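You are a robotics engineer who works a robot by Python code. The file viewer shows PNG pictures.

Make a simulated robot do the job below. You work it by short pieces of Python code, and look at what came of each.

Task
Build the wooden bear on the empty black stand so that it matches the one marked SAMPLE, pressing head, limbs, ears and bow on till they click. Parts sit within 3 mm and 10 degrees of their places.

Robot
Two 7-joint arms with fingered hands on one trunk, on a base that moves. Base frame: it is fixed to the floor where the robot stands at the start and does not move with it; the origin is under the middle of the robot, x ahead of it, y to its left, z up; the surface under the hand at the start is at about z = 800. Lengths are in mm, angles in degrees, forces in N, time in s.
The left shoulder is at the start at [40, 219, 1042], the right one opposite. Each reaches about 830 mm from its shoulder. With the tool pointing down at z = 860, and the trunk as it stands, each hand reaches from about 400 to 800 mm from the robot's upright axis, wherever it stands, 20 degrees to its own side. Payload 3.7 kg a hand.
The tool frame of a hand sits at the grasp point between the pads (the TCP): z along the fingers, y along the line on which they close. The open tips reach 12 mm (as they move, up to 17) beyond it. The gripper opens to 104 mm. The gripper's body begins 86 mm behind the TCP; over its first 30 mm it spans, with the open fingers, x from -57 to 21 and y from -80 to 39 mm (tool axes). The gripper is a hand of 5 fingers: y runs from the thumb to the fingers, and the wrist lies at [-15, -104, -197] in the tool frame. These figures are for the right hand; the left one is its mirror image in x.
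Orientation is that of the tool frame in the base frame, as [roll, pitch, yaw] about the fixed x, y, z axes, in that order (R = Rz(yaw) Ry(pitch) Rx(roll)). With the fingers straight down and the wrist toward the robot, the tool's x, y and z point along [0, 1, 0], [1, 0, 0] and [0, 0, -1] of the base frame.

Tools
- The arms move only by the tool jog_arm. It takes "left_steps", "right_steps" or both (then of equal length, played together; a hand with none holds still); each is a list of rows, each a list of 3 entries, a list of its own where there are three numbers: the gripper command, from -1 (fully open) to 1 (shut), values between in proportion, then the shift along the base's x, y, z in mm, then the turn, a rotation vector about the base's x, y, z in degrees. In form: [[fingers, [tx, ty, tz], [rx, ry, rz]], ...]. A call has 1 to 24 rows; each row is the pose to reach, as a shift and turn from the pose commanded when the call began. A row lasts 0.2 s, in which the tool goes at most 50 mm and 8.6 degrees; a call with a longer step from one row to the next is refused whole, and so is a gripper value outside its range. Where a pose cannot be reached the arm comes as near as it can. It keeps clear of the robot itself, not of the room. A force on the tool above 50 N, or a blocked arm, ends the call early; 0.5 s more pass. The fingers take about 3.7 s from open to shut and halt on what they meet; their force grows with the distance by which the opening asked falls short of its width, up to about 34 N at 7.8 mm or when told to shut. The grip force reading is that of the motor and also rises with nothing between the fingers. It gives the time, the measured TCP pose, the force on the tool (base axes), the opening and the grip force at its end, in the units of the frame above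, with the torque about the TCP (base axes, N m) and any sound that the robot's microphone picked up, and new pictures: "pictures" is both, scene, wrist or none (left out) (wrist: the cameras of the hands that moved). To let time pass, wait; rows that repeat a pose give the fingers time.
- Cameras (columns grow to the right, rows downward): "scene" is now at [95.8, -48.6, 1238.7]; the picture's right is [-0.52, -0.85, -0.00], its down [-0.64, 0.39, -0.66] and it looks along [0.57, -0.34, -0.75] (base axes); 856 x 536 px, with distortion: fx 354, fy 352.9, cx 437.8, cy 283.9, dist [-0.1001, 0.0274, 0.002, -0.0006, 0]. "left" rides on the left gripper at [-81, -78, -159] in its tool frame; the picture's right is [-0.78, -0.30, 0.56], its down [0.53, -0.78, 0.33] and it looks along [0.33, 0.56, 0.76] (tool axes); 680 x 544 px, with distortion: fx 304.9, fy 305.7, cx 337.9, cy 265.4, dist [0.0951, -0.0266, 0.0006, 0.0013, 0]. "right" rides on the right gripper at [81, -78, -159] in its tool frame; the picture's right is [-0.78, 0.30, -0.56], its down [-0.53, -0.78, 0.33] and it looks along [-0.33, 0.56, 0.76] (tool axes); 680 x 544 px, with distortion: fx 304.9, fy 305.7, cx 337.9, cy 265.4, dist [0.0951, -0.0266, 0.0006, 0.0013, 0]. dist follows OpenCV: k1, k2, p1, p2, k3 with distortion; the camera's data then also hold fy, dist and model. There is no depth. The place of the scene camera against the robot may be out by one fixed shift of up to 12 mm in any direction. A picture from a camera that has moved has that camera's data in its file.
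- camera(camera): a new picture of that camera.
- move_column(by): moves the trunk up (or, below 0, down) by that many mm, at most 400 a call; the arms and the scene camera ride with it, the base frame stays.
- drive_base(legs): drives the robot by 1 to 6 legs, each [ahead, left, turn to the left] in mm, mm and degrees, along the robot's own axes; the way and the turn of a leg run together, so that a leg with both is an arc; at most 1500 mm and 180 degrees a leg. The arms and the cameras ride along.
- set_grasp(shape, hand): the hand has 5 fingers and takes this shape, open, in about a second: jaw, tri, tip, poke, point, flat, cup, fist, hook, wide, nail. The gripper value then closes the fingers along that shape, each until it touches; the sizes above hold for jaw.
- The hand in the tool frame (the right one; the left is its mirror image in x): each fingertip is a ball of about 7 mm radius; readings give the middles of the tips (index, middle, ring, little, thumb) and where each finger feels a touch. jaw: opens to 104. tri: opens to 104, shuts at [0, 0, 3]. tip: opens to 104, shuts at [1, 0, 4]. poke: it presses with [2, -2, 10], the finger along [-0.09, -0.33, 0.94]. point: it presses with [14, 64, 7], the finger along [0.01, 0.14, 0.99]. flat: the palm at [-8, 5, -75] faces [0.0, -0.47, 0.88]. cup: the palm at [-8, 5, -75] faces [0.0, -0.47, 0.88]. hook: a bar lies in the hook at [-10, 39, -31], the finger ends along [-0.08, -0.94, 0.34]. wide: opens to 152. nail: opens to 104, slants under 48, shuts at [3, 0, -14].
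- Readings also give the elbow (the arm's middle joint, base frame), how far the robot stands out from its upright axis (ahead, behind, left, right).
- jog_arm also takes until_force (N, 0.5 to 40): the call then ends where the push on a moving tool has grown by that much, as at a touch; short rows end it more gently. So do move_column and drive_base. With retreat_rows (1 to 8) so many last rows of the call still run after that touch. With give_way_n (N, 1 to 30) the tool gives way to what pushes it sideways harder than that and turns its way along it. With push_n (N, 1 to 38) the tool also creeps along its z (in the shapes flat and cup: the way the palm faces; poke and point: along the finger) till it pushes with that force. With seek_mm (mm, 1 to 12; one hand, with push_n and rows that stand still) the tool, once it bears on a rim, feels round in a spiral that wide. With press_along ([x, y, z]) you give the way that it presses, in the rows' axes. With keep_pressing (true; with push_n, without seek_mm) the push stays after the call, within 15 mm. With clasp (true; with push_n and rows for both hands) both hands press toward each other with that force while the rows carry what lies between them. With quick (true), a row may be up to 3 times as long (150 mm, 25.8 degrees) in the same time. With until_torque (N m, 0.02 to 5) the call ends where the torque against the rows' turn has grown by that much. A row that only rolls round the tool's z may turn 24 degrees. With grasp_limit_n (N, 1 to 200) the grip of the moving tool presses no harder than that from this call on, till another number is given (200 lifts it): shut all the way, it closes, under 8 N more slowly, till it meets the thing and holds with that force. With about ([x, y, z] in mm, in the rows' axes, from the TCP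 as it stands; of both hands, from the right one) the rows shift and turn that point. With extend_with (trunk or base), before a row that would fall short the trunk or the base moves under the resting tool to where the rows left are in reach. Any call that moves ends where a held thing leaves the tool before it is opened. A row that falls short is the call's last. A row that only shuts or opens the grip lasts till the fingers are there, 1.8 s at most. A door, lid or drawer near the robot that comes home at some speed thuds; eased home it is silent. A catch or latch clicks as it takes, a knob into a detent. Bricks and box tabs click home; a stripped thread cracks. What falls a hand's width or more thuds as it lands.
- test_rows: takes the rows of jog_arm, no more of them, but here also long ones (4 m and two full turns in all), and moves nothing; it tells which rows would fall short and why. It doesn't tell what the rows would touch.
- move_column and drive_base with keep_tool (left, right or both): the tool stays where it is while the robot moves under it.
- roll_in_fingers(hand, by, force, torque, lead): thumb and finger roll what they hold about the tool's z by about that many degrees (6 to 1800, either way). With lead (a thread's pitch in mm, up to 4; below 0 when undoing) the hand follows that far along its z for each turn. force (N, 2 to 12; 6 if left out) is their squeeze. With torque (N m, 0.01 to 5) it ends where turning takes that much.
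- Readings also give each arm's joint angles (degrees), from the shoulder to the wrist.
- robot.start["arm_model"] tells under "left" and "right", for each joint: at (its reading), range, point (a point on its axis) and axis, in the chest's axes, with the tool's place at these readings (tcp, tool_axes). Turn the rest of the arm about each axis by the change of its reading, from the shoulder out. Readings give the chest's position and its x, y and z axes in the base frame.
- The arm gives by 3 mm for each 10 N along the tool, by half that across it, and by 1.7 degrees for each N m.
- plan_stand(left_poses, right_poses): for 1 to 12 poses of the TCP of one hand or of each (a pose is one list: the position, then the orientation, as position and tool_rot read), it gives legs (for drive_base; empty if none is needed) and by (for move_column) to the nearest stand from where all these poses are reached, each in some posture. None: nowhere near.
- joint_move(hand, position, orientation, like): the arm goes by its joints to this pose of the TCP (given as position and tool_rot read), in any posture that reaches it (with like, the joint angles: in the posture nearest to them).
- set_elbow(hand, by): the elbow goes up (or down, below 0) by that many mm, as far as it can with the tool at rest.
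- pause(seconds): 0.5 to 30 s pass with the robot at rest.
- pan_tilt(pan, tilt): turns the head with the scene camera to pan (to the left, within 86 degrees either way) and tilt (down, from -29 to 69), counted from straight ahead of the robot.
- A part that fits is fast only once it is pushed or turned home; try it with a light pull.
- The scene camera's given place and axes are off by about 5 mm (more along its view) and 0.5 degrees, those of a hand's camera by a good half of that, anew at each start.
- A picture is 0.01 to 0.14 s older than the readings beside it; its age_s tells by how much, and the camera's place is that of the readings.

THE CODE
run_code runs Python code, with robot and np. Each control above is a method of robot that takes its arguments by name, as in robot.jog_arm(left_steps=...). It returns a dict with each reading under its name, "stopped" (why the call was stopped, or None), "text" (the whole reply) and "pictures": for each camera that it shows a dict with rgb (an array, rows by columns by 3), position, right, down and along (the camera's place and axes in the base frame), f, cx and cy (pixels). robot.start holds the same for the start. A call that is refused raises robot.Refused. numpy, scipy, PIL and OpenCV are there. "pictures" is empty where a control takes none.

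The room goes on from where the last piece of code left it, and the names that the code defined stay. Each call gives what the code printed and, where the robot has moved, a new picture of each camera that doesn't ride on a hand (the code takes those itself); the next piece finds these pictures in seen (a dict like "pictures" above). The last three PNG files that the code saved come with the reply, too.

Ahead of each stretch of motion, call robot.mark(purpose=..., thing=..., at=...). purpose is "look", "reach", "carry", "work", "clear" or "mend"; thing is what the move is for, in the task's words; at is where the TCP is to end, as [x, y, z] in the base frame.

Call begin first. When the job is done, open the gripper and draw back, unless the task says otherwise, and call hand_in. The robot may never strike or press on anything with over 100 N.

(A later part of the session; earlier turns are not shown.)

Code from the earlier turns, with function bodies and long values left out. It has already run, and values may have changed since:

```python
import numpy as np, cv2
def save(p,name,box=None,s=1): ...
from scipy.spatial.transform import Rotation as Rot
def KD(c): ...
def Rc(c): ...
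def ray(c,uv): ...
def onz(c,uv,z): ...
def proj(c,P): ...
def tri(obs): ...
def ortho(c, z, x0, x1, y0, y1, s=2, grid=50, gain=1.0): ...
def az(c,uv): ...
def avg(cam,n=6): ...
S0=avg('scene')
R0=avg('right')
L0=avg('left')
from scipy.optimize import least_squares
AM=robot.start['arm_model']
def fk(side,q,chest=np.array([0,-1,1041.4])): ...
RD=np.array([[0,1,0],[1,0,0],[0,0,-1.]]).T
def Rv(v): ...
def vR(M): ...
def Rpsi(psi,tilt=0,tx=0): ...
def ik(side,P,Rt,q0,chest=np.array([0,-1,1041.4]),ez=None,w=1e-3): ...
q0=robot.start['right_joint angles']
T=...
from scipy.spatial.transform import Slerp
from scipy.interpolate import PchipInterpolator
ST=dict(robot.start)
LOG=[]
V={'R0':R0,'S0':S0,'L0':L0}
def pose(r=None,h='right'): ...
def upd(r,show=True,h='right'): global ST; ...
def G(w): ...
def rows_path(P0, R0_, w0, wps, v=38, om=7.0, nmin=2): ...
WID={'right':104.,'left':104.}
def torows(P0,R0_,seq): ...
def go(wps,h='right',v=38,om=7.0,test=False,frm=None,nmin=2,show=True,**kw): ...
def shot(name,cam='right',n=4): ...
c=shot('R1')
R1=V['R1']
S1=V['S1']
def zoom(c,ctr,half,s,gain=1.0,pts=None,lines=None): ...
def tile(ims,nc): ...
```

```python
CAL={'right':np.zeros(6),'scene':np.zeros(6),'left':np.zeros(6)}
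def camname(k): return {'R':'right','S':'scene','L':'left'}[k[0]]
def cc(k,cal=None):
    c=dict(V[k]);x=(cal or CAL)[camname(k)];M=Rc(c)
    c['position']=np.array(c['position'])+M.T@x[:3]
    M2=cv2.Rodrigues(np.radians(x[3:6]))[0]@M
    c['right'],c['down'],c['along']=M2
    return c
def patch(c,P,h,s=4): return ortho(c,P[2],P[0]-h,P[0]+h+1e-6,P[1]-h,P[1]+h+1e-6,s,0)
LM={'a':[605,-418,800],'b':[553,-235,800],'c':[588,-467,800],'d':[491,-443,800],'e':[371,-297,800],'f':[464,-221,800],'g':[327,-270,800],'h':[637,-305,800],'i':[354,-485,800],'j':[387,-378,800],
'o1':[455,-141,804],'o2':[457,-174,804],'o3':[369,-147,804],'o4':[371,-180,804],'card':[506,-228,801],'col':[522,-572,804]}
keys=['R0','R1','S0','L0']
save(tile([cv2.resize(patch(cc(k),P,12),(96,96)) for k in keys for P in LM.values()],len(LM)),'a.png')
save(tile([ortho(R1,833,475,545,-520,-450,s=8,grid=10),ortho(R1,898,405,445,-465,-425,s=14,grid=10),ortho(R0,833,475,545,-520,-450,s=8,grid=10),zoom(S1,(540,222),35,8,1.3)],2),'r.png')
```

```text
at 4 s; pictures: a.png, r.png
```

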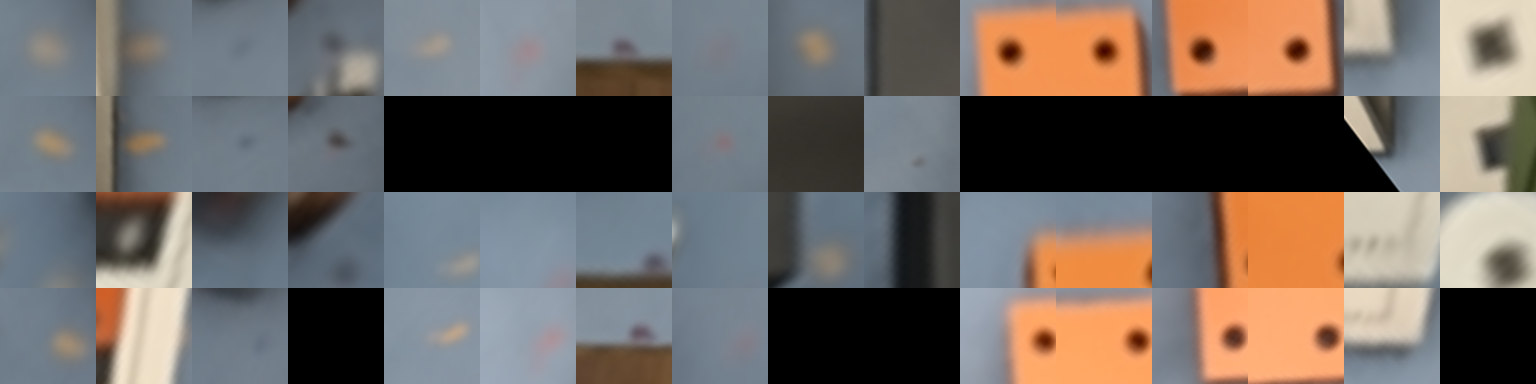

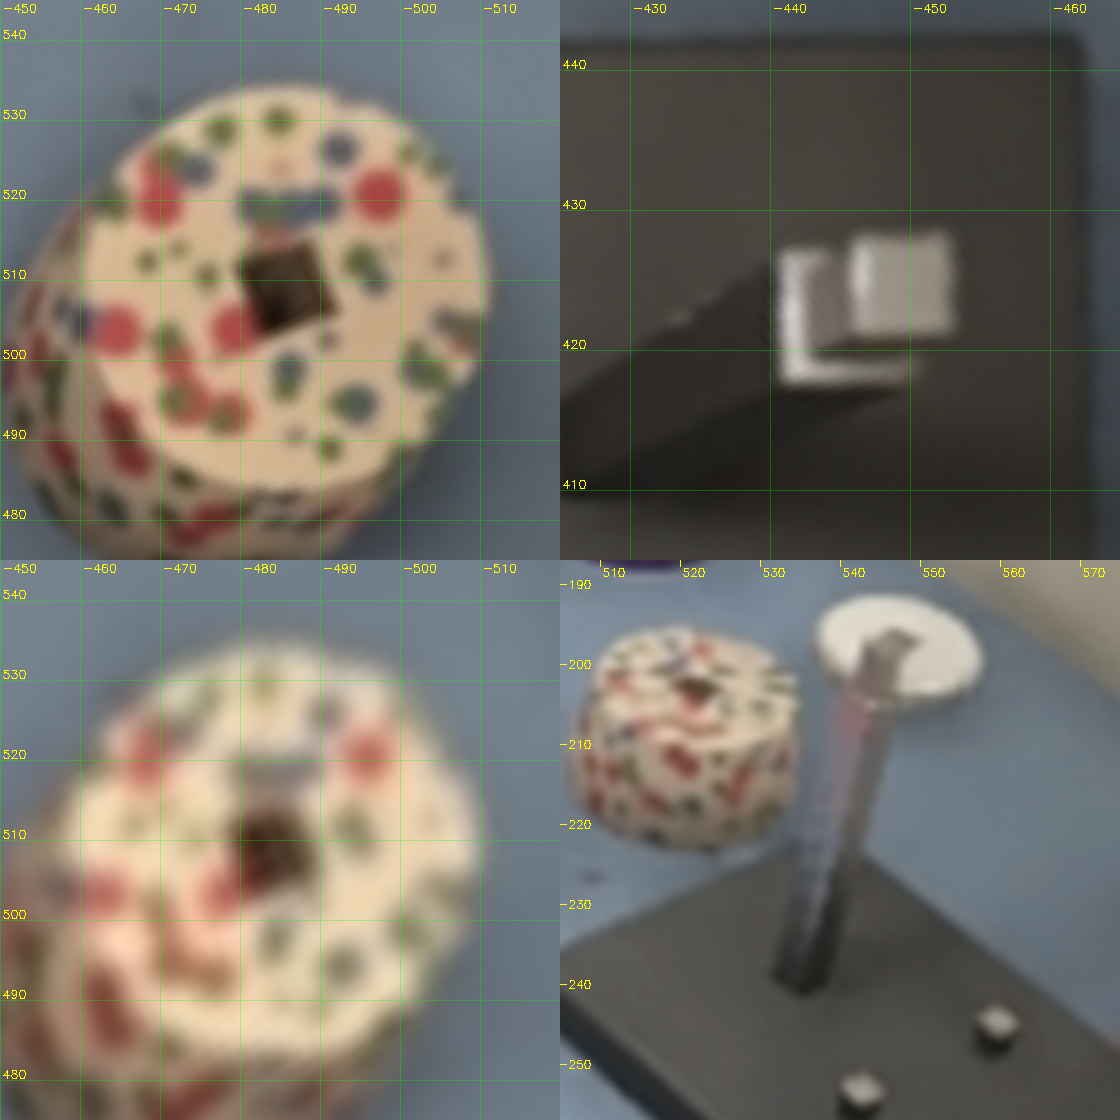

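```python
man={'R0':{'a':(47,48),'b':(147,48),'c':(241,48),'d':(333,44),'e':(434,46),'f':(527,51),'g':(624,48),'h':(720,50),'i':(816,48),'o1':(1010,52),'o2':(1105,51),'o3':(1202,51),'o4':(1297,50),'col':(1492,46)},
'R1':{'a':(53,144),'b':(146,143),'c':(247,143),'d':(338,140),'h':(723,143)},
'S0':{'a':(66,285),'d':(345,272),'e':(462,265),'f':(570,280),'g':(655,262),'i':(829,262),'o1':(1062,271),'o2':(1158,272),'o3':(1257,261),'o4':(1351,261),'col':(1506,266)},
'L0':{'a':(68,345),'c':(262,344),'e':(452,334),'f':(550,342),'g':(641,333),'h':(742,343),'o1':(1044,341),'o2':(1137,341),'o3':(1233,338),'o4':(1327,337)}}
def blob(c,uv,r=5):
    x0,y0=int(round(uv[0])),int(round(uv[1]))
    im=c['rgb'][y0-r:y0+r+1,x0-r:x0+r+1].astype(float)
    X,Y=np.meshgrid(np.arange(-r,r+1),np.arange(-r,r+1));m=(X**2+Y**2<=r*r+1);X=X[m];Y=Y[m];I=im[m]
    def f(p):
        dx=X-p[0];dy=Y-p[1];g=np.exp(-.5*((p[2]*dx+p[3]*dy)**2+(p[4]*dy)**2))
        A=np.stack([np.ones_like(g),X,Y,g],1);return (A@np.linalg.lstsq(A,I,rcond=None)[0]-I).ravel()
    s=least_squares(f,[uv[0]-x0,uv[1]-y0,2.5/r,0,2.5/r]);o=np.array([x0+s.x[0],y0+s.x[1]])
    return o if np.linalg.norm(o-uv)<max(1.2,r/4) else np.array(uv)
OBS={}
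names=list(LM)
for ki,k in enumerate(keys):
    for n,(u,v_) in man[k].items():
        P=np.array(LM[n],float)+[-(v_-96*ki-48)/4,-(u-96*names.index(n)-48)/4,0]
        uv=proj(V[k],P);OBS[(k,n)]=blob(V[k],uv,4) if n not in 'g' else uv
# belly marks
def o2p(c,z,x1,y1,s,u,v_): return proj(c,np.array([x1-v_/s,y1-u/s,z]))
LM['br']=[521,-497,833];LM['bh']=[509,-486,833]
OBS[('R1','br')]=blob(R1,o2p(R1,833,545,-450,8,379,196),5);OBS[('R0','br')]=blob(R0,o2p(R0,833,545,-450,8,366,196),3)
OBS[('R1','bh')]=o2p(R1,833,545,-450,8,287,288);OBS[('R0','bh')]=o2p(R0,833,545,-450,8,272,291);OBS[('S1','bh')]=np.array([521.7,203.0])
def BA(verbose=True):
    ks=sorted({k for k,n in OBS});ns=sorted({n for k,n in OBS});cams=['right','scene','left']
    byk={k:[(ns.index(n),uv) for (kk,n),uv in OBS.items() if kk==k] for k in ks}
    def f(x):
        cal={c:x[6*i:6*i+6] for i,c in enumerate(cams)};zt=x[18];P=x[19:].reshape(-1,3);e=[]
        for k in ks:
            idx=[i for i,_ in byk[k]];e.append(((proj(cc(k,cal),P[idx])-np.array([u for _,u in byk[k]]))/.3).ravel())
        e.append(np.array([(P[i,2]-zt)/.05 for i,n in enumerate(ns) if len(n)==1]))
        e.append(cal['right']/[2,2,2,.3,.3,.3]);e.append(cal['left']/[2,2,2,.3,.3,.3]);e.append(cal['scene']/[7,7,8,.5,.5,.5]);e.append([(zt-ZT0[0])/ZT0[1]])
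        return np.concatenate(e)
    x0=np.r_[np.concatenate([CAL[c] for c in cams]),800,np.array([LM[n] for n in ns],float).ravel()]
    s=least_squares(f,x0,loss='soft_l1',f_scale=2);sd=np.sqrt(np.diag(np.linalg.pinv(s.jac.T@s.jac)))
    for i,c in enumerate(cams): CAL[c]=s.x[6*i:6*i+6];print(c,CAL[c],'+-',sd[6*i:6*i+6])
    print('table',s.x[18],sd[18],'rms',np.sqrt(np.mean(s.fun**2)))
    for i,n in enumerate(ns): LM[n]=s.x[19+3*i:22+3*i]
    for (k,n),uv in OBS.items():
        e=proj(cc(k),LM[n])-uv
        if np.linalg.norm(e)>.8: print('  res',k,n,e)
ZT0=[800,3]
BA();print({n:LM[n] for n in('br','bh','col','o1')})
c=cc('R1');s1=cc('S1')
print('peg L',tri([(c,(161.5,436)),(s1,(542.7,253.0))]),'peg R',tri([(c,(214.3,453)),(s1,(559.7,244.4))]))
print('post base corner',tri([(c,(206.5,393)),(s1,(535,241.5))]))
for z in (890,895,900,905,910): print(z,onz(c,(236.3,389.5),z),onz(c,(252.5,384.2),z))
```

```text
right [-0.21  1.32  2.66  0.12 -0.36  0.  ] +- [1.63 1.79 1.58 0.06 0.07 0.2 ]
scene [-8.7  -5.04 -9.13  0.09 -0.12 -0.24] +- [2.78 2.39 2.24 0.18 0.2  0.19]
left [-1.41  0.2  -1.36  0.11  0.02  0.19] +- [1.76 1.66 1.68 0.16 0.18 0.17]
table 799.8473181316403 1.8607364092421614 rms 0.4247487391804838
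{'br': array([ 520.13, -500.38,  832.86]), 'bh': array([ 510.71, -490.06,  828.84]), 'col': array([ 520.45, -575.65,  807.5 ]), 'o1': array([ 451.73, -149.13,  809.57])}
peg L (array([ 382.  , -427.36,  825.82]), [0.16, 0.16]) peg R (array([ 382.59, -469.32,  825.94]), [0.07, 0.07])
post base corner (array([ 417.93, -443.42,  817.78]), [0.26, 0.26])
890 [ 419.09 -445.39  890.  ] [ 426.09 -454.32  890.  ]
895 [ 418.39 -444.01  895.  ] [ 425.23 -452.75  895.  ]
900 [ 417.69 -442.63  900.  ] [ 424.38 -451.17  900.  ]
905 [ 416.98 -441.25  905.  ] [ 423.52 -449.6   905.  ]
910 [ 416.28 -439.87  910.  ] [ 422.66 -448.02  910.  ]
at 4 s; pictures: none, as the robot has not moved
```

```python
robot.mark(purpose='reach',thing='belly of the bear',at=[510,-488,826])
go([([500,-484,920],Rpsi(17),76),([510,-488,862],Rpsi(25),72)])
c=shot('R2');shot('S2','scene');save(c,'r.png',s=2)
c=cc('R2')
def camtool(k):
    c=V[k];P,Rm=pose(c['st'],camname(k));return Rm.T@(c['position']-P),Rc(c)@Rm
for k in('R0t','R1','R2'): print(camtool(k)[0],camtool(k)[1].ravel()*100)
save(tile([ortho(c,832,475,545,-525,-455,s=8,grid=10),ortho(c,909,405,445,-465,-425,s=14,grid=10),ortho(c,800,340,620,-620,-340,s=2),ortho(cc('R1'),800,340,620,-620,-340,s=2)],2),'a.png')
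```

```text
t: 5.3
right_position: [509.9, -490.1, 862.6]
right_tool_rot: [179.9, -0.1, 114.8]
right_wrist_force: [-0.6, 0.6, -0.8]
right_wrist_torque: [-0.01, 0.0, -0.03]
right_finger_gap: 71.2
right_gripper_force: 0.0
right_shape: tri
right_fingertips: [[8.4, 43.1, 4.2], [-9.0, 43.0, 3.8], [-24.3, -6.8, -55.1], [-36.6, -7.9, -61.4], [0.3, -42.8, 3.2]]
right_joint angles: [-44.2, 109.4, 31.0, 77.6, 128.8, -47.0, -37.3]
right_elbow: [132.2, -516.0, 1111.5]
right joints allow a turn about the tool's z of: [160.0, -40.0]
stands out: [582.0, 408.0, 294.0, 600.0]
chest position: [1.3, -2.4, 1041.2]
--
[  82.94  -78.96 -159.5 ] [-77.78  29.42 -55.54 -53.22 -77.83  33.31 -33.42  55.47  76.2 ]
[  83.14  -78.76 -161.  ] [-77.88  29.37 -55.43 -53.13 -77.85  33.4  -33.34  55.46  76.24]
[  82.97  -77.84 -159.99] [-77.6   29.56 -55.72 -53.48 -77.67  33.28 -33.44  55.62  76.08]
at 5 s; pictures: scene, r.png, a.png
```

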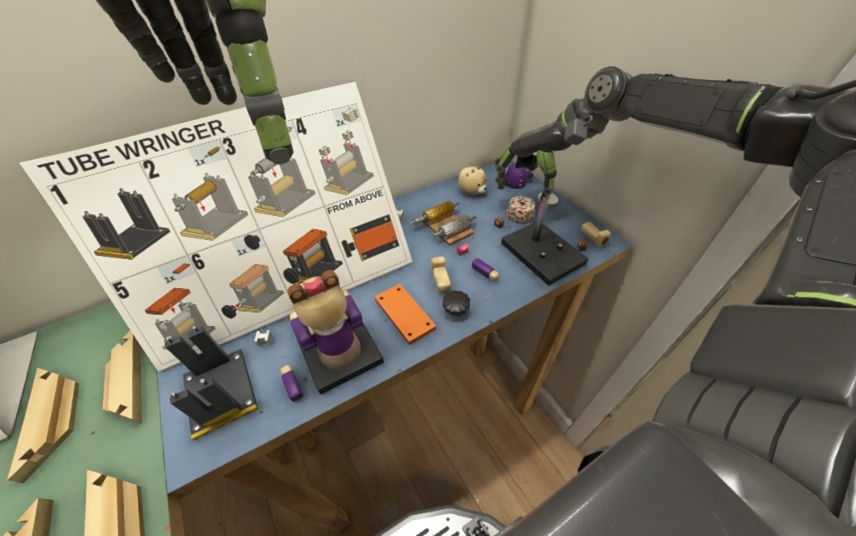

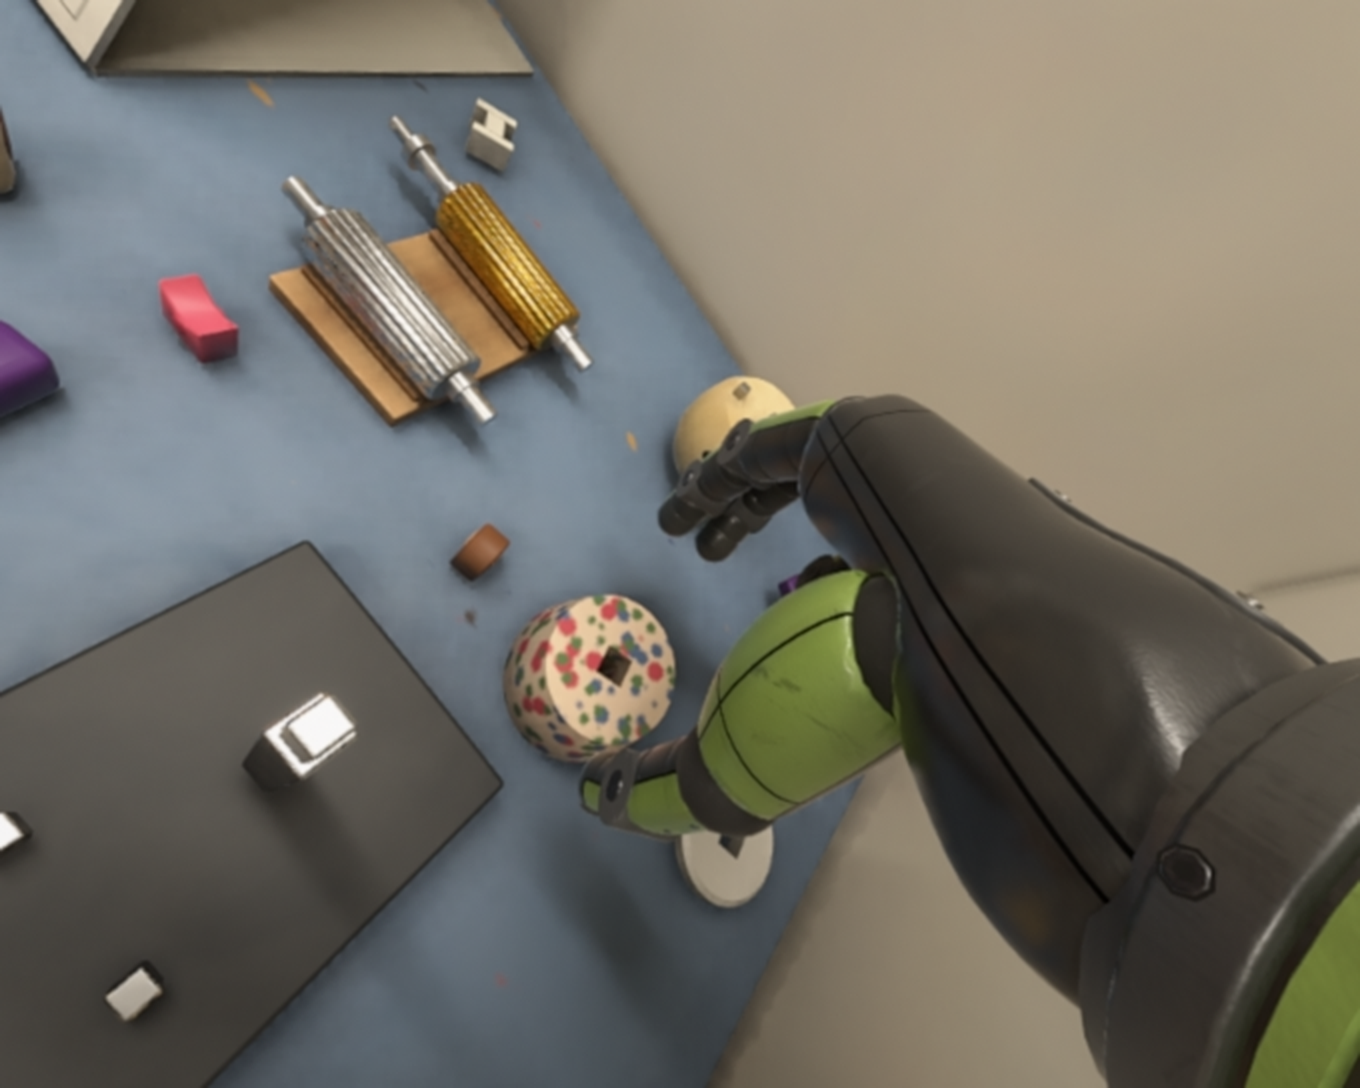

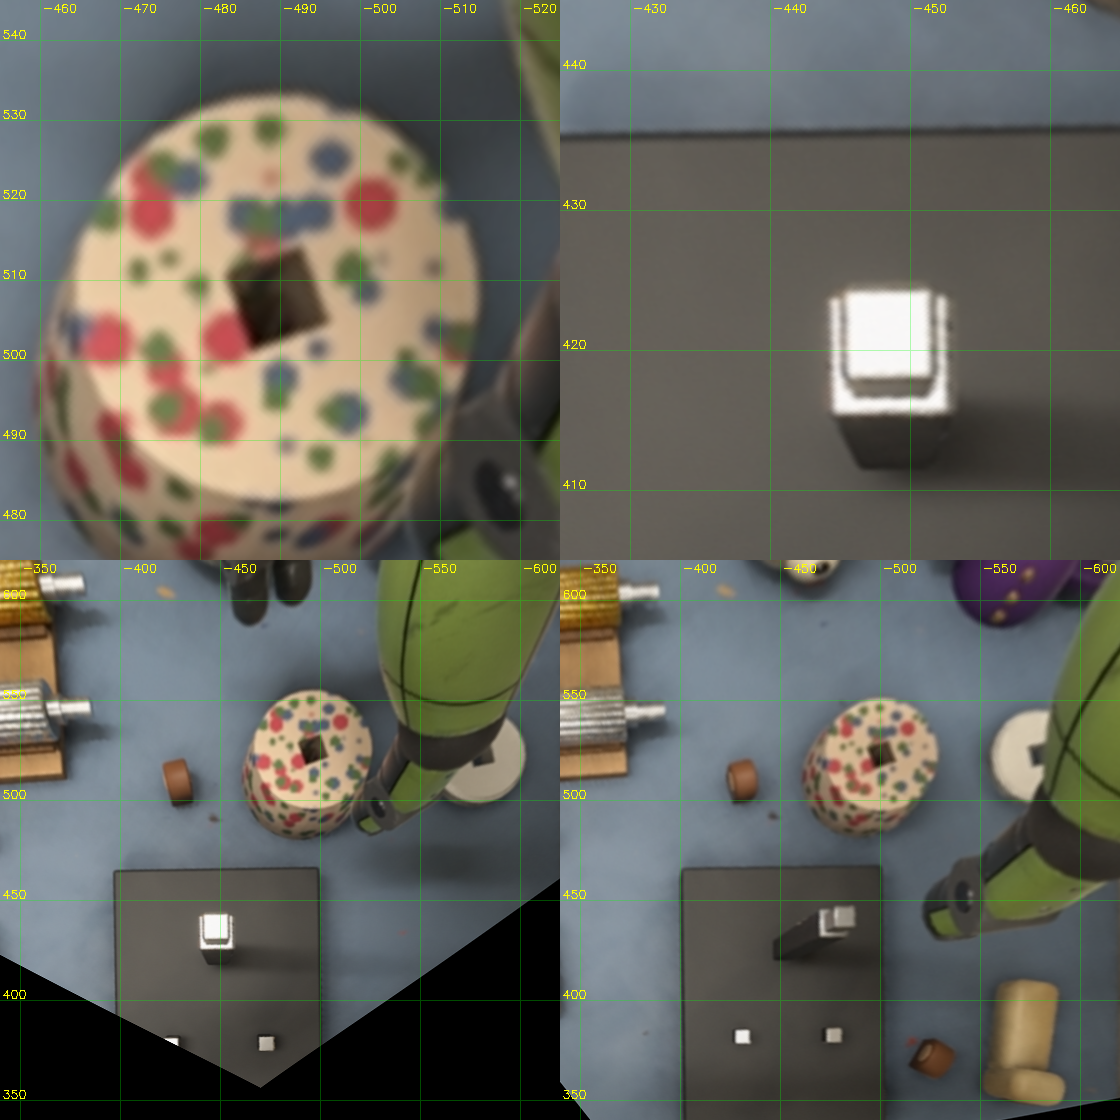

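```python
from scipy.ndimage import map_coordinates
def addobs(k,ns,rmm=5):
    c=cc(k)
    for n in ns:
        uv=proj(c,LM[n]);r=int(np.clip(np.linalg.norm(proj(c,LM[n]+np.array([0,rmm,0]))-uv),3,12))
        if not(r<uv[0]<c['rgb'].shape[1]-r-2 and r<uv[1]<c['rgb'].shape[0]-r-2): continue
        o=blob(c,uv,r);
        if np.allclose(o,uv): print('no blob',n);continue
        OBS[(k,n)]=o
def edge_pts(c,Pa,Pb,n=12,w=2.5,m=.15):
    # subpixel edge points near the projected 3D segment
    t=np.linspace(m,1-m,n)[:,None];Pa=np.array(Pa,float);Pb=np.array(Pb,float)
    uv=proj(c,Pa+(Pb-Pa)*t);d=proj(c,Pa+(Pb-Pa)*(t+.01))-uv;d/=np.linalg.norm(d,axis=1)[:,None]+1e-12;nr=np.c_[-d[:,1],d[:,0]]
    s=np.arange(-w,w+.01,.1);out=[]
    if '_sp' not in c or c['_sp'][0] is not c['rgb']:
        from scipy.ndimage import spline_filter
        c['_sp']=(c['rgb'],[spline_filter(c['rgb'][...,i].astype(float)) for i in range(3)])
    for p_,n_ in zip(uv,nr):
        q=p_+s[:,None]*n_
        if q.min()<1 or q[:,0].max()>c['rgb'].shape[1]-2 or q[:,1].max()>c['rgb'].shape[0]-2: continue
        I=np.stack([map_coordinates(ch,[q[:,1],q[:,0]],order=3,prefilter=False) for ch in c['_sp'][1]],1)
        g=np.linalg.norm(np.gradient(I,axis=0),axis=1);i=g.argmax()
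        if 0<i<len(s)-1: out.append(q[i])
    return np.array(out).reshape(-1,2)
def rect(x,y,z,a,lx,ly):
    Rm=Rv([0,0,a]);return np.array([[x,y,z]+Rm@np.array([sx*lx/2,sy*ly/2,0]) for sx,sy in((1,1),(1,-1),(-1,-1),(-1,1),(1,1))])
def fitrect(c,x,y,z,a,lx,ly,sides=(0,1,2,3),w=3,n=12,m=.18,fix=False):
    # sides: 0:+x 1:-y 2:-x 3:+y
    p=np.array([x,y,a,lx,ly],float);p0=p.copy()
    for it in range(3):
        Q=rect(p[0],p[1],z,*p[2:]);E=[(i,np.array([onz(c,u,z) for u in edge_pts(c,Q[i],Q[i+1],n,w if it==0 else 1.8,m)]).reshape(-1,3)) for i in sides]
        def f(p):
            Rm=Rv([0,0,p[2]]);e=[]
            for i,X in E:
                Lc=(X-[p[0],p[1],z])@Rm;e.append([Lc[:,0]-p[3]/2,Lc[:,1]+p[4]/2,Lc[:,0]+p[3]/2,Lc[:,1]-p[4]/2][i])
            return np.concatenate(e+[(p[3:]-p0[3:])*(30 if fix else .01),(p[:3]-p0[:3])*.001])
        s=least_squares(f,p,loss='soft_l1',f_scale=.15);p=s.x
    return p,round(float(np.median(np.abs(s.fun))),2)
OBS[('R2','a')]=blob(V['R2'],np.array([315.3,220.3]),6);OBS[('R2','b')]=blob(V['R2'],np.array([130,47]),10);OBS[('R2','d')]=blob(V['R2'],np.array([234.8,308.6]),6);OBS[('R2','h')]=blob(V['R2'],np.array([268.3,112]),4)
OBS[('R2','br')]=blob(V['R2'],o2p(c,832,545,-455,8,371,203),6)
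del OBS[('S1','bh')]
for k in('R1','R2'):
    c=cc(k);p_,e=fitrect(c,508,-489.5,832,19,10,10);print(k,'hole',p_,e);OBS[(k,'bh')]=proj(c,[p_[0],p_[1],832])
    p_,e=fitrect(c,*( (422.8,-448.3) if k=='R1' else (421,-448.5)),909,1,6,6);print(k,'peg',p_,e);OBS[(k,'pt')]=proj(c,[p_[0],p_[1],909]);LM['pt']=np.array([p_[0],p_[1],909])
    p_,e=fitrect(c,382,-469.5,825.5,1,6,6);print(k,'pegR',p_,e);OBS[(k,'pR')]=proj(c,[p_[0],p_[1],825.5]);LM['pR']=np.array([p_[0],p_[1],825.5])
    p_,e=fitrect(c,398,-448,816,.8,126,94,sides=(0,1,2,3) if k=='R1' else (0,1,3),w=4,n=30,m=.05);print(k,'stand',p_,e)
    Q=rect(p_[0],p_[1],816,*p_[2:])
    for i in range(4 if k=='R1' else 2): OBS[(k,'s%d'%i)]=proj(c,Q[i]);LM['s%d'%i]=Q[i]
OBS[('S1','pR')]=np.array([559.7,244.4])
for i in(2,3): del OBS[('R1','s%d'%i)]
BA();print({n:LM[n] for n in('br','bh','pt','pR','s0','s1')})
c=cc('R2');P,Rm=pose();tips=[P+Rm@np.array(t) for t in ST['right_fingertips']]
save(tile([zoom(c,(325,325),90,5,1.5,pts=tips),zoom(cc('S2'),(528,185),45,10,1.5,pts=tips)],2),'r.png')
```

```text
R1 hole [ 509.05 -488.84   19.93    9.93   10.23] 0.03
R1 peg [ 422.84 -448.05    0.72    6.59    6.6 ] 0.04
R1 pegR [ 382.69 -469.42   -0.1     6.42    6.8 ] 0.02
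R1 stand [ 398.99 -448.      0.74  127.87   96.48] 0.05
R2 hole [ 507.71 -489.63   18.8    10.32   10.25] 0.04
R2 peg [ 421.11 -448.45    0.95    6.13    5.94] 0.01
R2 pegR [ 381.22 -470.51    2.43    6.      6.56] 0.04
R2 stand [ 398.42 -449.18    0.88  126.     95.72] 0.02
right [ 2.42  2.97  4.43  0.13 -0.4   0.06] +- [1.01 0.74 1.38 0.05 0.06 0.16]
scene [-4.38 -6.54 -6.11 -0.01 -0.07 -0.23] +- [2.29 2.21 1.92 0.18 0.2  0.18]
left [ 1.3  -1.32 -1.13  0.08 -0.15  0.32] +- [1.55 1.47 1.58 0.15 0.16 0.15]
table 801.7270580363995 1.7589565531980245 rms 0.5585381044105163
{'br': array([ 520.29, -503.95,  833.3 ]), 'bh': array([ 509.61, -492.73,  831.8 ]), 'pt': array([ 422.97, -451.56,  909.55]), 'pR': array([ 383.3 , -473.6 ,  825.67]), 's0': array([ 463.37, -402.96,  813.03]), 's1': array([ 464.01, -499.13,  816.18])}
at 5 s; pictures: r.png
```

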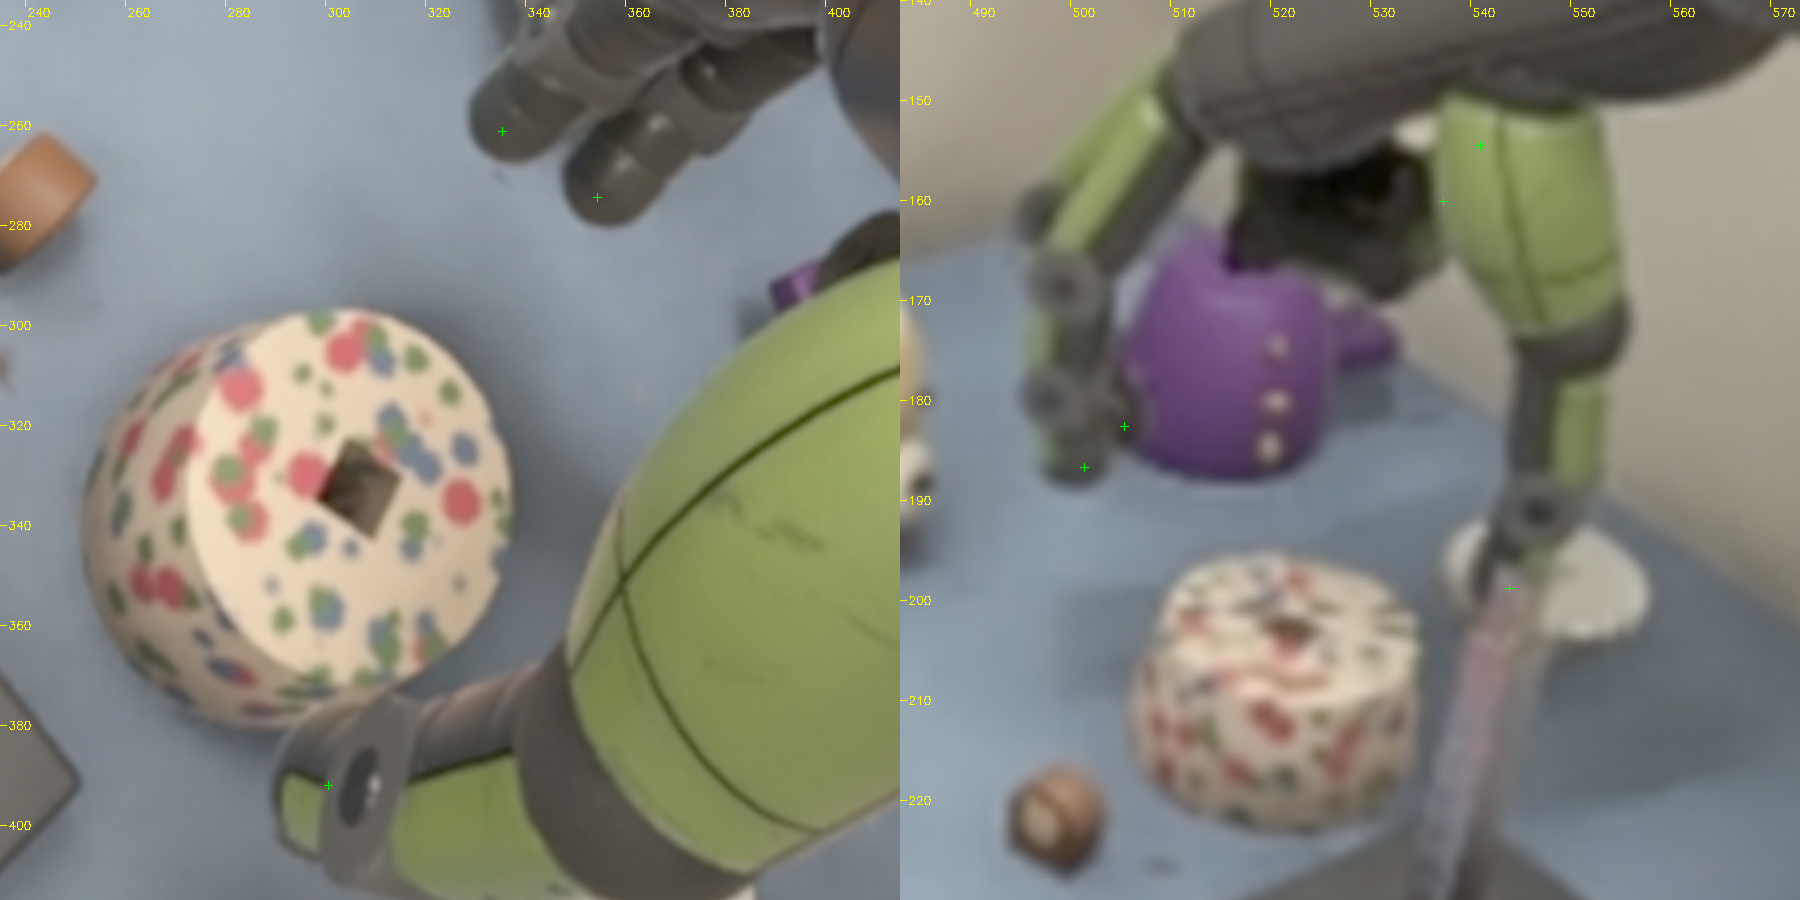

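```python
def grip(w,n=2,h='right',show=True,**kw):
    r=upd(robot.jog_arm(**{h+'_steps':[[G(w),[0,0,0],[0,0,0]]]*n},**kw),show,h);WID[h]=w;return r
go([([509,-490.5,825.5],Rpsi(25),70)],v=20)
shot('R3')
grip(0,1,grasp_limit_n=15)
shot('R4')
save(tile([zoom(cc('R3'),(335,325),90,4,1.3),zoom(cc('R4'),(335,325),90,4,1.3)],2),'r.png')
for k in('R2','R3','R4'): print(k,fitrect(cc(k),509.5,-492.3,832,19,10,10),camtool(k)[0],V[k]['position'])
```

```text
t: 6.3
right_position: [509.4, -489.8, 825.5]
right_tool_rot: [179.9, -0.1, 114.8]
right_wrist_force: [-0.2, 0.2, -1.3]
right_wrist_torque: [-0.02, 0.04, 0.0]
right_finger_gap: 71.2
right_gripper_force: 0.1
right_shape: tri
right_fingertips: [[8.4, 43.1, 4.2], [-9.5, 42.4, 4.0], [-24.3, -6.8, -55.1], [-36.6, -7.9, -61.4], [0.3, -42.8, 3.2]]
right_joint angles: [-49.9, 109.1, 31.6, 77.7, 130.6, -42.2, -40.1]
right_elbow: [137.8, -513.8, 1104.0]
right joints allow a turn about the tool's z of: [30.0, -40.0]
stands out: [582.0, 408.0, 293.0, 601.0]
chest position: [0.4, -2.8, 1040.8]
--
t: 8.0
right_position: [509.2, -489.9, 825.6]
right_tool_rot: [179.7, -0.1, 114.7]
right_wrist_force: [0.0, -0.3, 0.5]
right_mean force: [0.02, -0.12, 0.08]
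right_wrist_torque: [-0.04, -0.02, -0.02]
right_finger_gap: 44.7
right_gripper_force: 14.7
right_shape: tri
right_fingertips: [[9.5, 27.5, 4.3], [-9.1, 28.0, 3.7], [-25.2, -7.3, -60.0], [-36.3, -8.4, -66.0], [-0.1, -32.5, 3.1]]
right_touch: [[7.5, 24.5, 4.8], [-7.3, 24.1, 3.9], -, -, [1.3, -28.2, 3.7]]
right_joint angles: [-49.9, 109.1, 31.6, 77.7, 130.6, -42.2, -40.1]
right_elbow: [137.8, -513.8, 1104.0]
right joints allow a turn about the tool's z of: [30.0, -40.0]
stands out: [575.0, 408.0, 294.0, 601.0]
chest position: [0.3, -2.7, 1040.8]
--
R2 (array([ 509.56, -492.73,   18.56,   10.28,   10.22]), 0.04) [  82.97  -77.84 -159.99] [ 404.3 -447.8 1022.6]
R3 (array([ 508.22, -492.34,   18.61,   10.3 ,   10.3 ]), 0.06) [  82.43  -77.87 -159.09] [ 404.  -448.   984.6]
R4 (array([ 509.77, -491.79,   18.37,   10.31,   10.29]), 0.06) [  82.3   -77.46 -159.46] [ 403.8 -448.1  984.8]
at 8 s; pictures: scene, r.png
```

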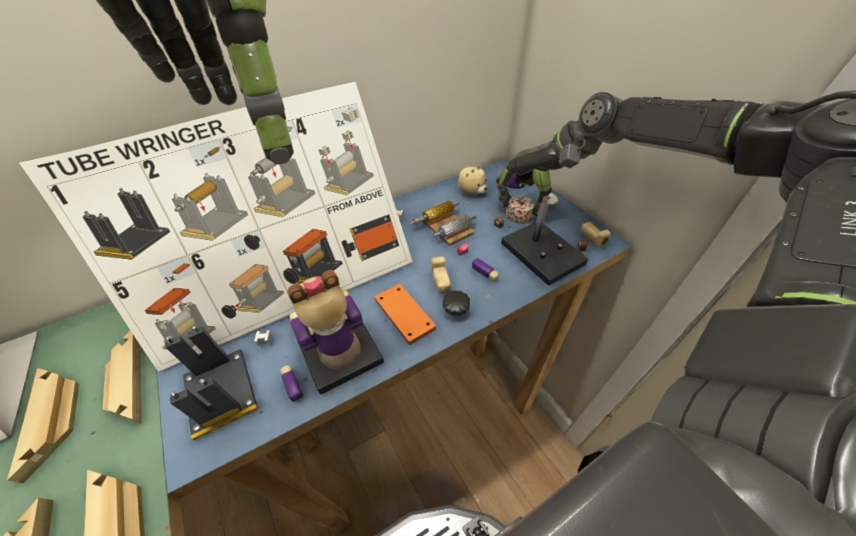

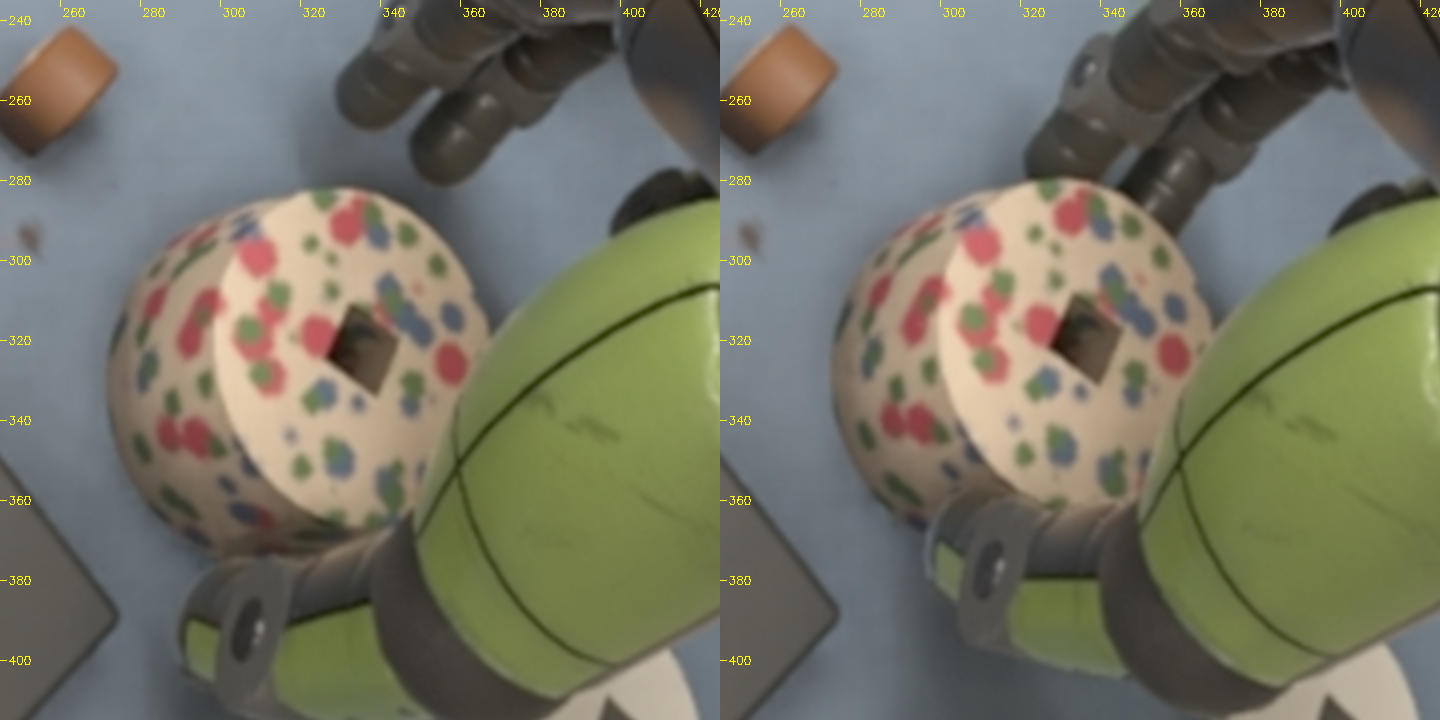

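```python
PV={}
def cc(k,cal=None,pv=None):
    c=dict(V[k]);x=(cal or CAL)[camname(k)];M=Rc(c);d=PV.get(k,np.zeros(6)) if pv is None else pv
    M=M@cv2.Rodrigues(np.radians(d[3:]))[0].T
    c['position']=np.array(c['position'])+M.T@x[:3]+d[:3]
    c['right'],c['down'],c['along']=cv2.Rodrigues(np.radians(x[3:6]))[0]@M
    return c
TOOLOBS=[]   # (view, point in tool frame, pixel, sigma px)
def BA(sp=.5,sr=.07):
    ks=sorted({k for k,n in OBS});ns=sorted({n for k,n in OBS});cams=['right','scene','left']
    byk={k:([ns.index(n) for (kk,n) in OBS if kk==k],np.array([uv for (kk,n),uv in OBS.items() if kk==k])) for k in ks};o=19+3*len(ns)
    L0_=np.array([LM[n] for n in ns],float)
    def f(x):
        cal={c:x[6*i:6*i+6] for i,c in enumerate(cams)};zt=x[18];P=x[19:o].reshape(-1,3);D=x[o:].reshape(-1,6);e=[];C={}
        for j,k in enumerate(ks):
            C[k]=cc(k,cal,D[j]);e.append(((proj(C[k],P[byk[k][0]])-byk[k][1])/.3).ravel())
        for k,pt,uv,sg in TOOLOBS:
            Pp,Rm=pose(V[k]['st']);e.append((proj(C[k] if k in C else cc(k,cal),Pp+Rm@pt)-uv)/sg)
        e.append(np.array([(P[i,2]-zt)/.05 for i,n in enumerate(ns) if len(n)==1]));e.append((D/[sp,sp,sp,sr,sr,sr]).ravel());e.append((P-L0_).ravel()/30)
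        e.append(cal['right']/[1.8,1.8,2.5,.3,.3,.3]);e.append(cal['left']/[1.8,1.8,2.5,.3,.3,.3]);e.append(cal['scene']/[7,7,8,.5,.5,.5]);e.append([(zt-ZT0[0])/ZT0[1]])
        return np.concatenate(e)
    x0=np.r_[np.concatenate([CAL[c] for c in cams]),800,L0_.ravel(),np.concatenate([PV.get(k,np.zeros(6)) for k in ks])]
    s=least_squares(f,x0,loss='soft_l1',f_scale=3,max_nfev=15);sd=np.sqrt(np.diag(np.linalg.pinv(s.jac.T@s.jac)))
    for i,c in enumerate(cams): CAL[c]=s.x[6*i:6*i+6];print(c,CAL[c],'+-',sd[6*i:6*i+6])
    print('table',s.x[18],sd[18],'rms',np.sqrt(np.mean(s.fun**2)))
    for i,n in enumerate(ns): LM[n]=s.x[19+3*i:22+3*i]
    for j,k in enumerate(ks): PV[k]=s.x[o+6*j:o+6*j+6]
    for (k,n),uv in OBS.items():
        e=proj(cc(k),LM[n])-uv
        if np.linalg.norm(e)>.8: print('  res',k,n,e)
for k in('R3','R4'):
    c=cc(k);addobs(k,['a','b','d','h'])
    p_,e=fitrect(c,*LM['pt'],1,6,6,w=4);print(k,'peg',p_,e);OBS[(k,'pt')]=proj(c,[p_[0],p_[1],LM['pt'][2]])
    p_,e=fitrect(c,400,-451.5,816,.8,126,96,sides=(0,1,3),w=4,n=30,m=.05);print(k,'stand',p_,e)
    Q=rect(p_[0],p_[1],816,*p_[2:])
    for i in range(2): OBS[(k,'s%d'%i)]=proj(c,Q[i])
addobs('R3',['br'],4)
c=cc('R3');p_,e=fitrect(c,508.2,-492.3,832,19,10,10);OBS[('R3','bh')]=proj(c,[p_[0],p_[1],832])
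c=cc('R4');p_,e=fitrect(c,509.7,-492,832,19,10,10);uvh=proj(c,[p_[0],p_[1],832])
TOOLOBS+= [('R4',np.array([.8,-1.4,-6.6]),uvh,1.5),('R2',np.array([8.4,43.1,4.2]),np.array([337.8,258.3]),2.5),('R2',np.array([-9.2,42.7,3.9]),np.array([356.5,271.5]),2.5)]
BA();print({n:LM[n] for n in('br','bh','pt','pR','s0','s1')});print(PV)
c=cc('R4');hb=onz(c,uvh,832);print(hb)
P,Rm=pose();d=LM['pt']-hb
tgt=np.array([P[0]+d[0],P[1]+d[1],P[2]+113]);print(tgt)
wp=[(P+[0,0,60],Rm,0),(P+[-25,12,118],Rv([0,0,-6])@Rm,0),(tgt,Rv([0,0,-17.7])@Rm,0)]
sq=go(wp,test=True)
```

```text
R3 peg [ 422.4  -451.66    0.84    6.05    5.83] 0.01
R3 stand [ 399.62 -452.34    0.85  126.     94.58] 0.0
R4 peg [ 422.48 -451.67    0.77    6.03    5.84] 0.02
R4 stand [ 399.73 -452.33    0.85  126.     94.63] 0.04
no blob br
right [ 1.68  2.55  3.44  0.27 -0.3  -0.03] +- [0.81 0.84 1.47 0.12 0.12 0.17]
scene [-6.03 -6.04 -7.62  0.15 -0.16 -0.34] +- [2.45 2.09 2.12 0.19 0.21 0.19]
left [ 0.53 -0.76 -1.26  0.07 -0.11  0.12] +- [1.45 1.41 1.73 0.16 0.17 0.17]
table 800.4080595918452 1.3822482434835277 rms 0.3766197082870903
{'br': array([ 519.22, -503.51,  831.81]), 'bh': array([ 508.56, -492.21,  830.21]), 'pt': array([ 421.73, -450.71,  908.95]), 'pR': array([ 381.5 , -472.73,  823.72]), 's0': array([ 462.16, -401.94,  812.23]), 's1': array([ 462.43, -498.21,  815.4 ])}
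{'L0': array([ 0.  , -0.07,  0.04, -0.01,  0.  ,  0.  ]), 'R0': array([ 0.15, -0.12, -0.11, -0.01, -0.04, -0.02]), 'R1': array([-0.42, -0.22,  0.07, -0.03,  0.01,  0.02]), 'R2': array([-0.02, -0.01, -0.69,  0.04,  0.02, -0.06]), 'R3': array([ 0.11,  0.11,  0.37, -0.02,  0.01,  0.02]), 'R4': array([ 0.06,  0.11,  0.23, -0.01,  0.01,  0.02]), 'S0': array([ 0.13,  0.  ,  0.17, -0.02, -0.03,  0.01]), 'S1': array([-0.12,  0.05, -0.13,  0.02,  0.03, -0.01])}
[ 508.7  -491.08  832.  ]
[ 422.23 -449.54  938.6 ]
7 rows; every row is in reach
right fingertips at the last pose, as now bent (base frame): [[449.0, -436.0, 935.0], [451.0, -453.0, 935.0], [418.0, -474.0, 999.0], [419.0, -485.0, 1005.0], [389.0, -452.0, 936.0]]
at 8 s; pictures: scene
```

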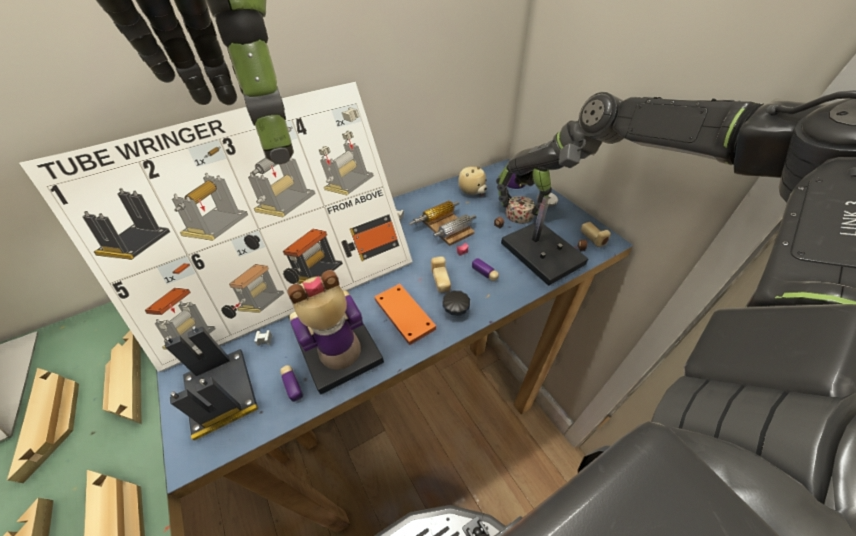

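```python
tgt=np.array([421.6,-449.3,942.]);Rt=Rpsi(7.1)
robot.mark(purpose='carry',thing='belly onto the post of the empty stand',at=[421.6,-449.3,840])
go([(P+[0,0,55],Rm,0),(P+[-22,10,122],Rv([0,0,-7])@Rm,0),(tgt,Rt,0)],v=30)
shot('R5');shot('S5','scene');c=cc('R5');P5,Rm5=pose()
zt=831+P5[2]-P[2]
print('hole',fitrect(c,*onz(c,uvh,zt),1,10,10),camtool('R5')[0])
print('stand',fitrect(c,399,-451,814,.8,126,96,w=4,n=30,m=.05))
print('pegR',fitrect(c,*LM['pR'],1,6,6))
save(c,'r.png',s=2);save(zoom(cc('S5'),[422,-450,900],50,9,1.3,pts=[LM['pt']]),'a.png')
```

```text
t: 10.1
right_position: [422.1, -445.7, 942.4]
right_tool_rot: [-179.7, 0.2, 97.3]
right_wrist_force: [-0.4, 0.1, -0.8]
right_wrist_torque: [-0.03, 0.02, 0.03]
right_finger_gap: 43.9
right_gripper_force: 14.5
right_shape: tri
right_fingertips: [[9.6, 26.2, 3.8], [-9.1, 28.0, 3.7], [-25.5, -3.5, -66.6], [-36.8, -5.7, -71.1], [-0.1, -32.5, 3.1]]
right_touch: [[7.1, 23.2, 5.0], [-7.6, 24.5, 4.8], -, -, [1.5, -27.8, 2.9]]
right_joint angles: [2.6, 85.6, 20.5, 108.0, 86.4, -77.1, 9.8]
right_elbow: [59.1, -535.0, 1027.4]
right joints allow a turn about the tool's z of: [180.0, -160.0]
stands out: [488.0, 408.0, 294.0, 600.0]
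chest position: [-0.0, -2.6, 1040.9]
--
hole (array([ 420.08, -447.66,    1.24,   10.29,   10.39]), 0.06) [  80.73  -78.94 -159.17]
stand (array([ 398.3 , -450.76,    0.75,  127.26,   97.19]), 0.06)
pegR (array([ 381.44, -472.38,    1.16,    6.56,    7.07]), 0.01)
at 10 s; pictures: scene, r.png, a.png
```

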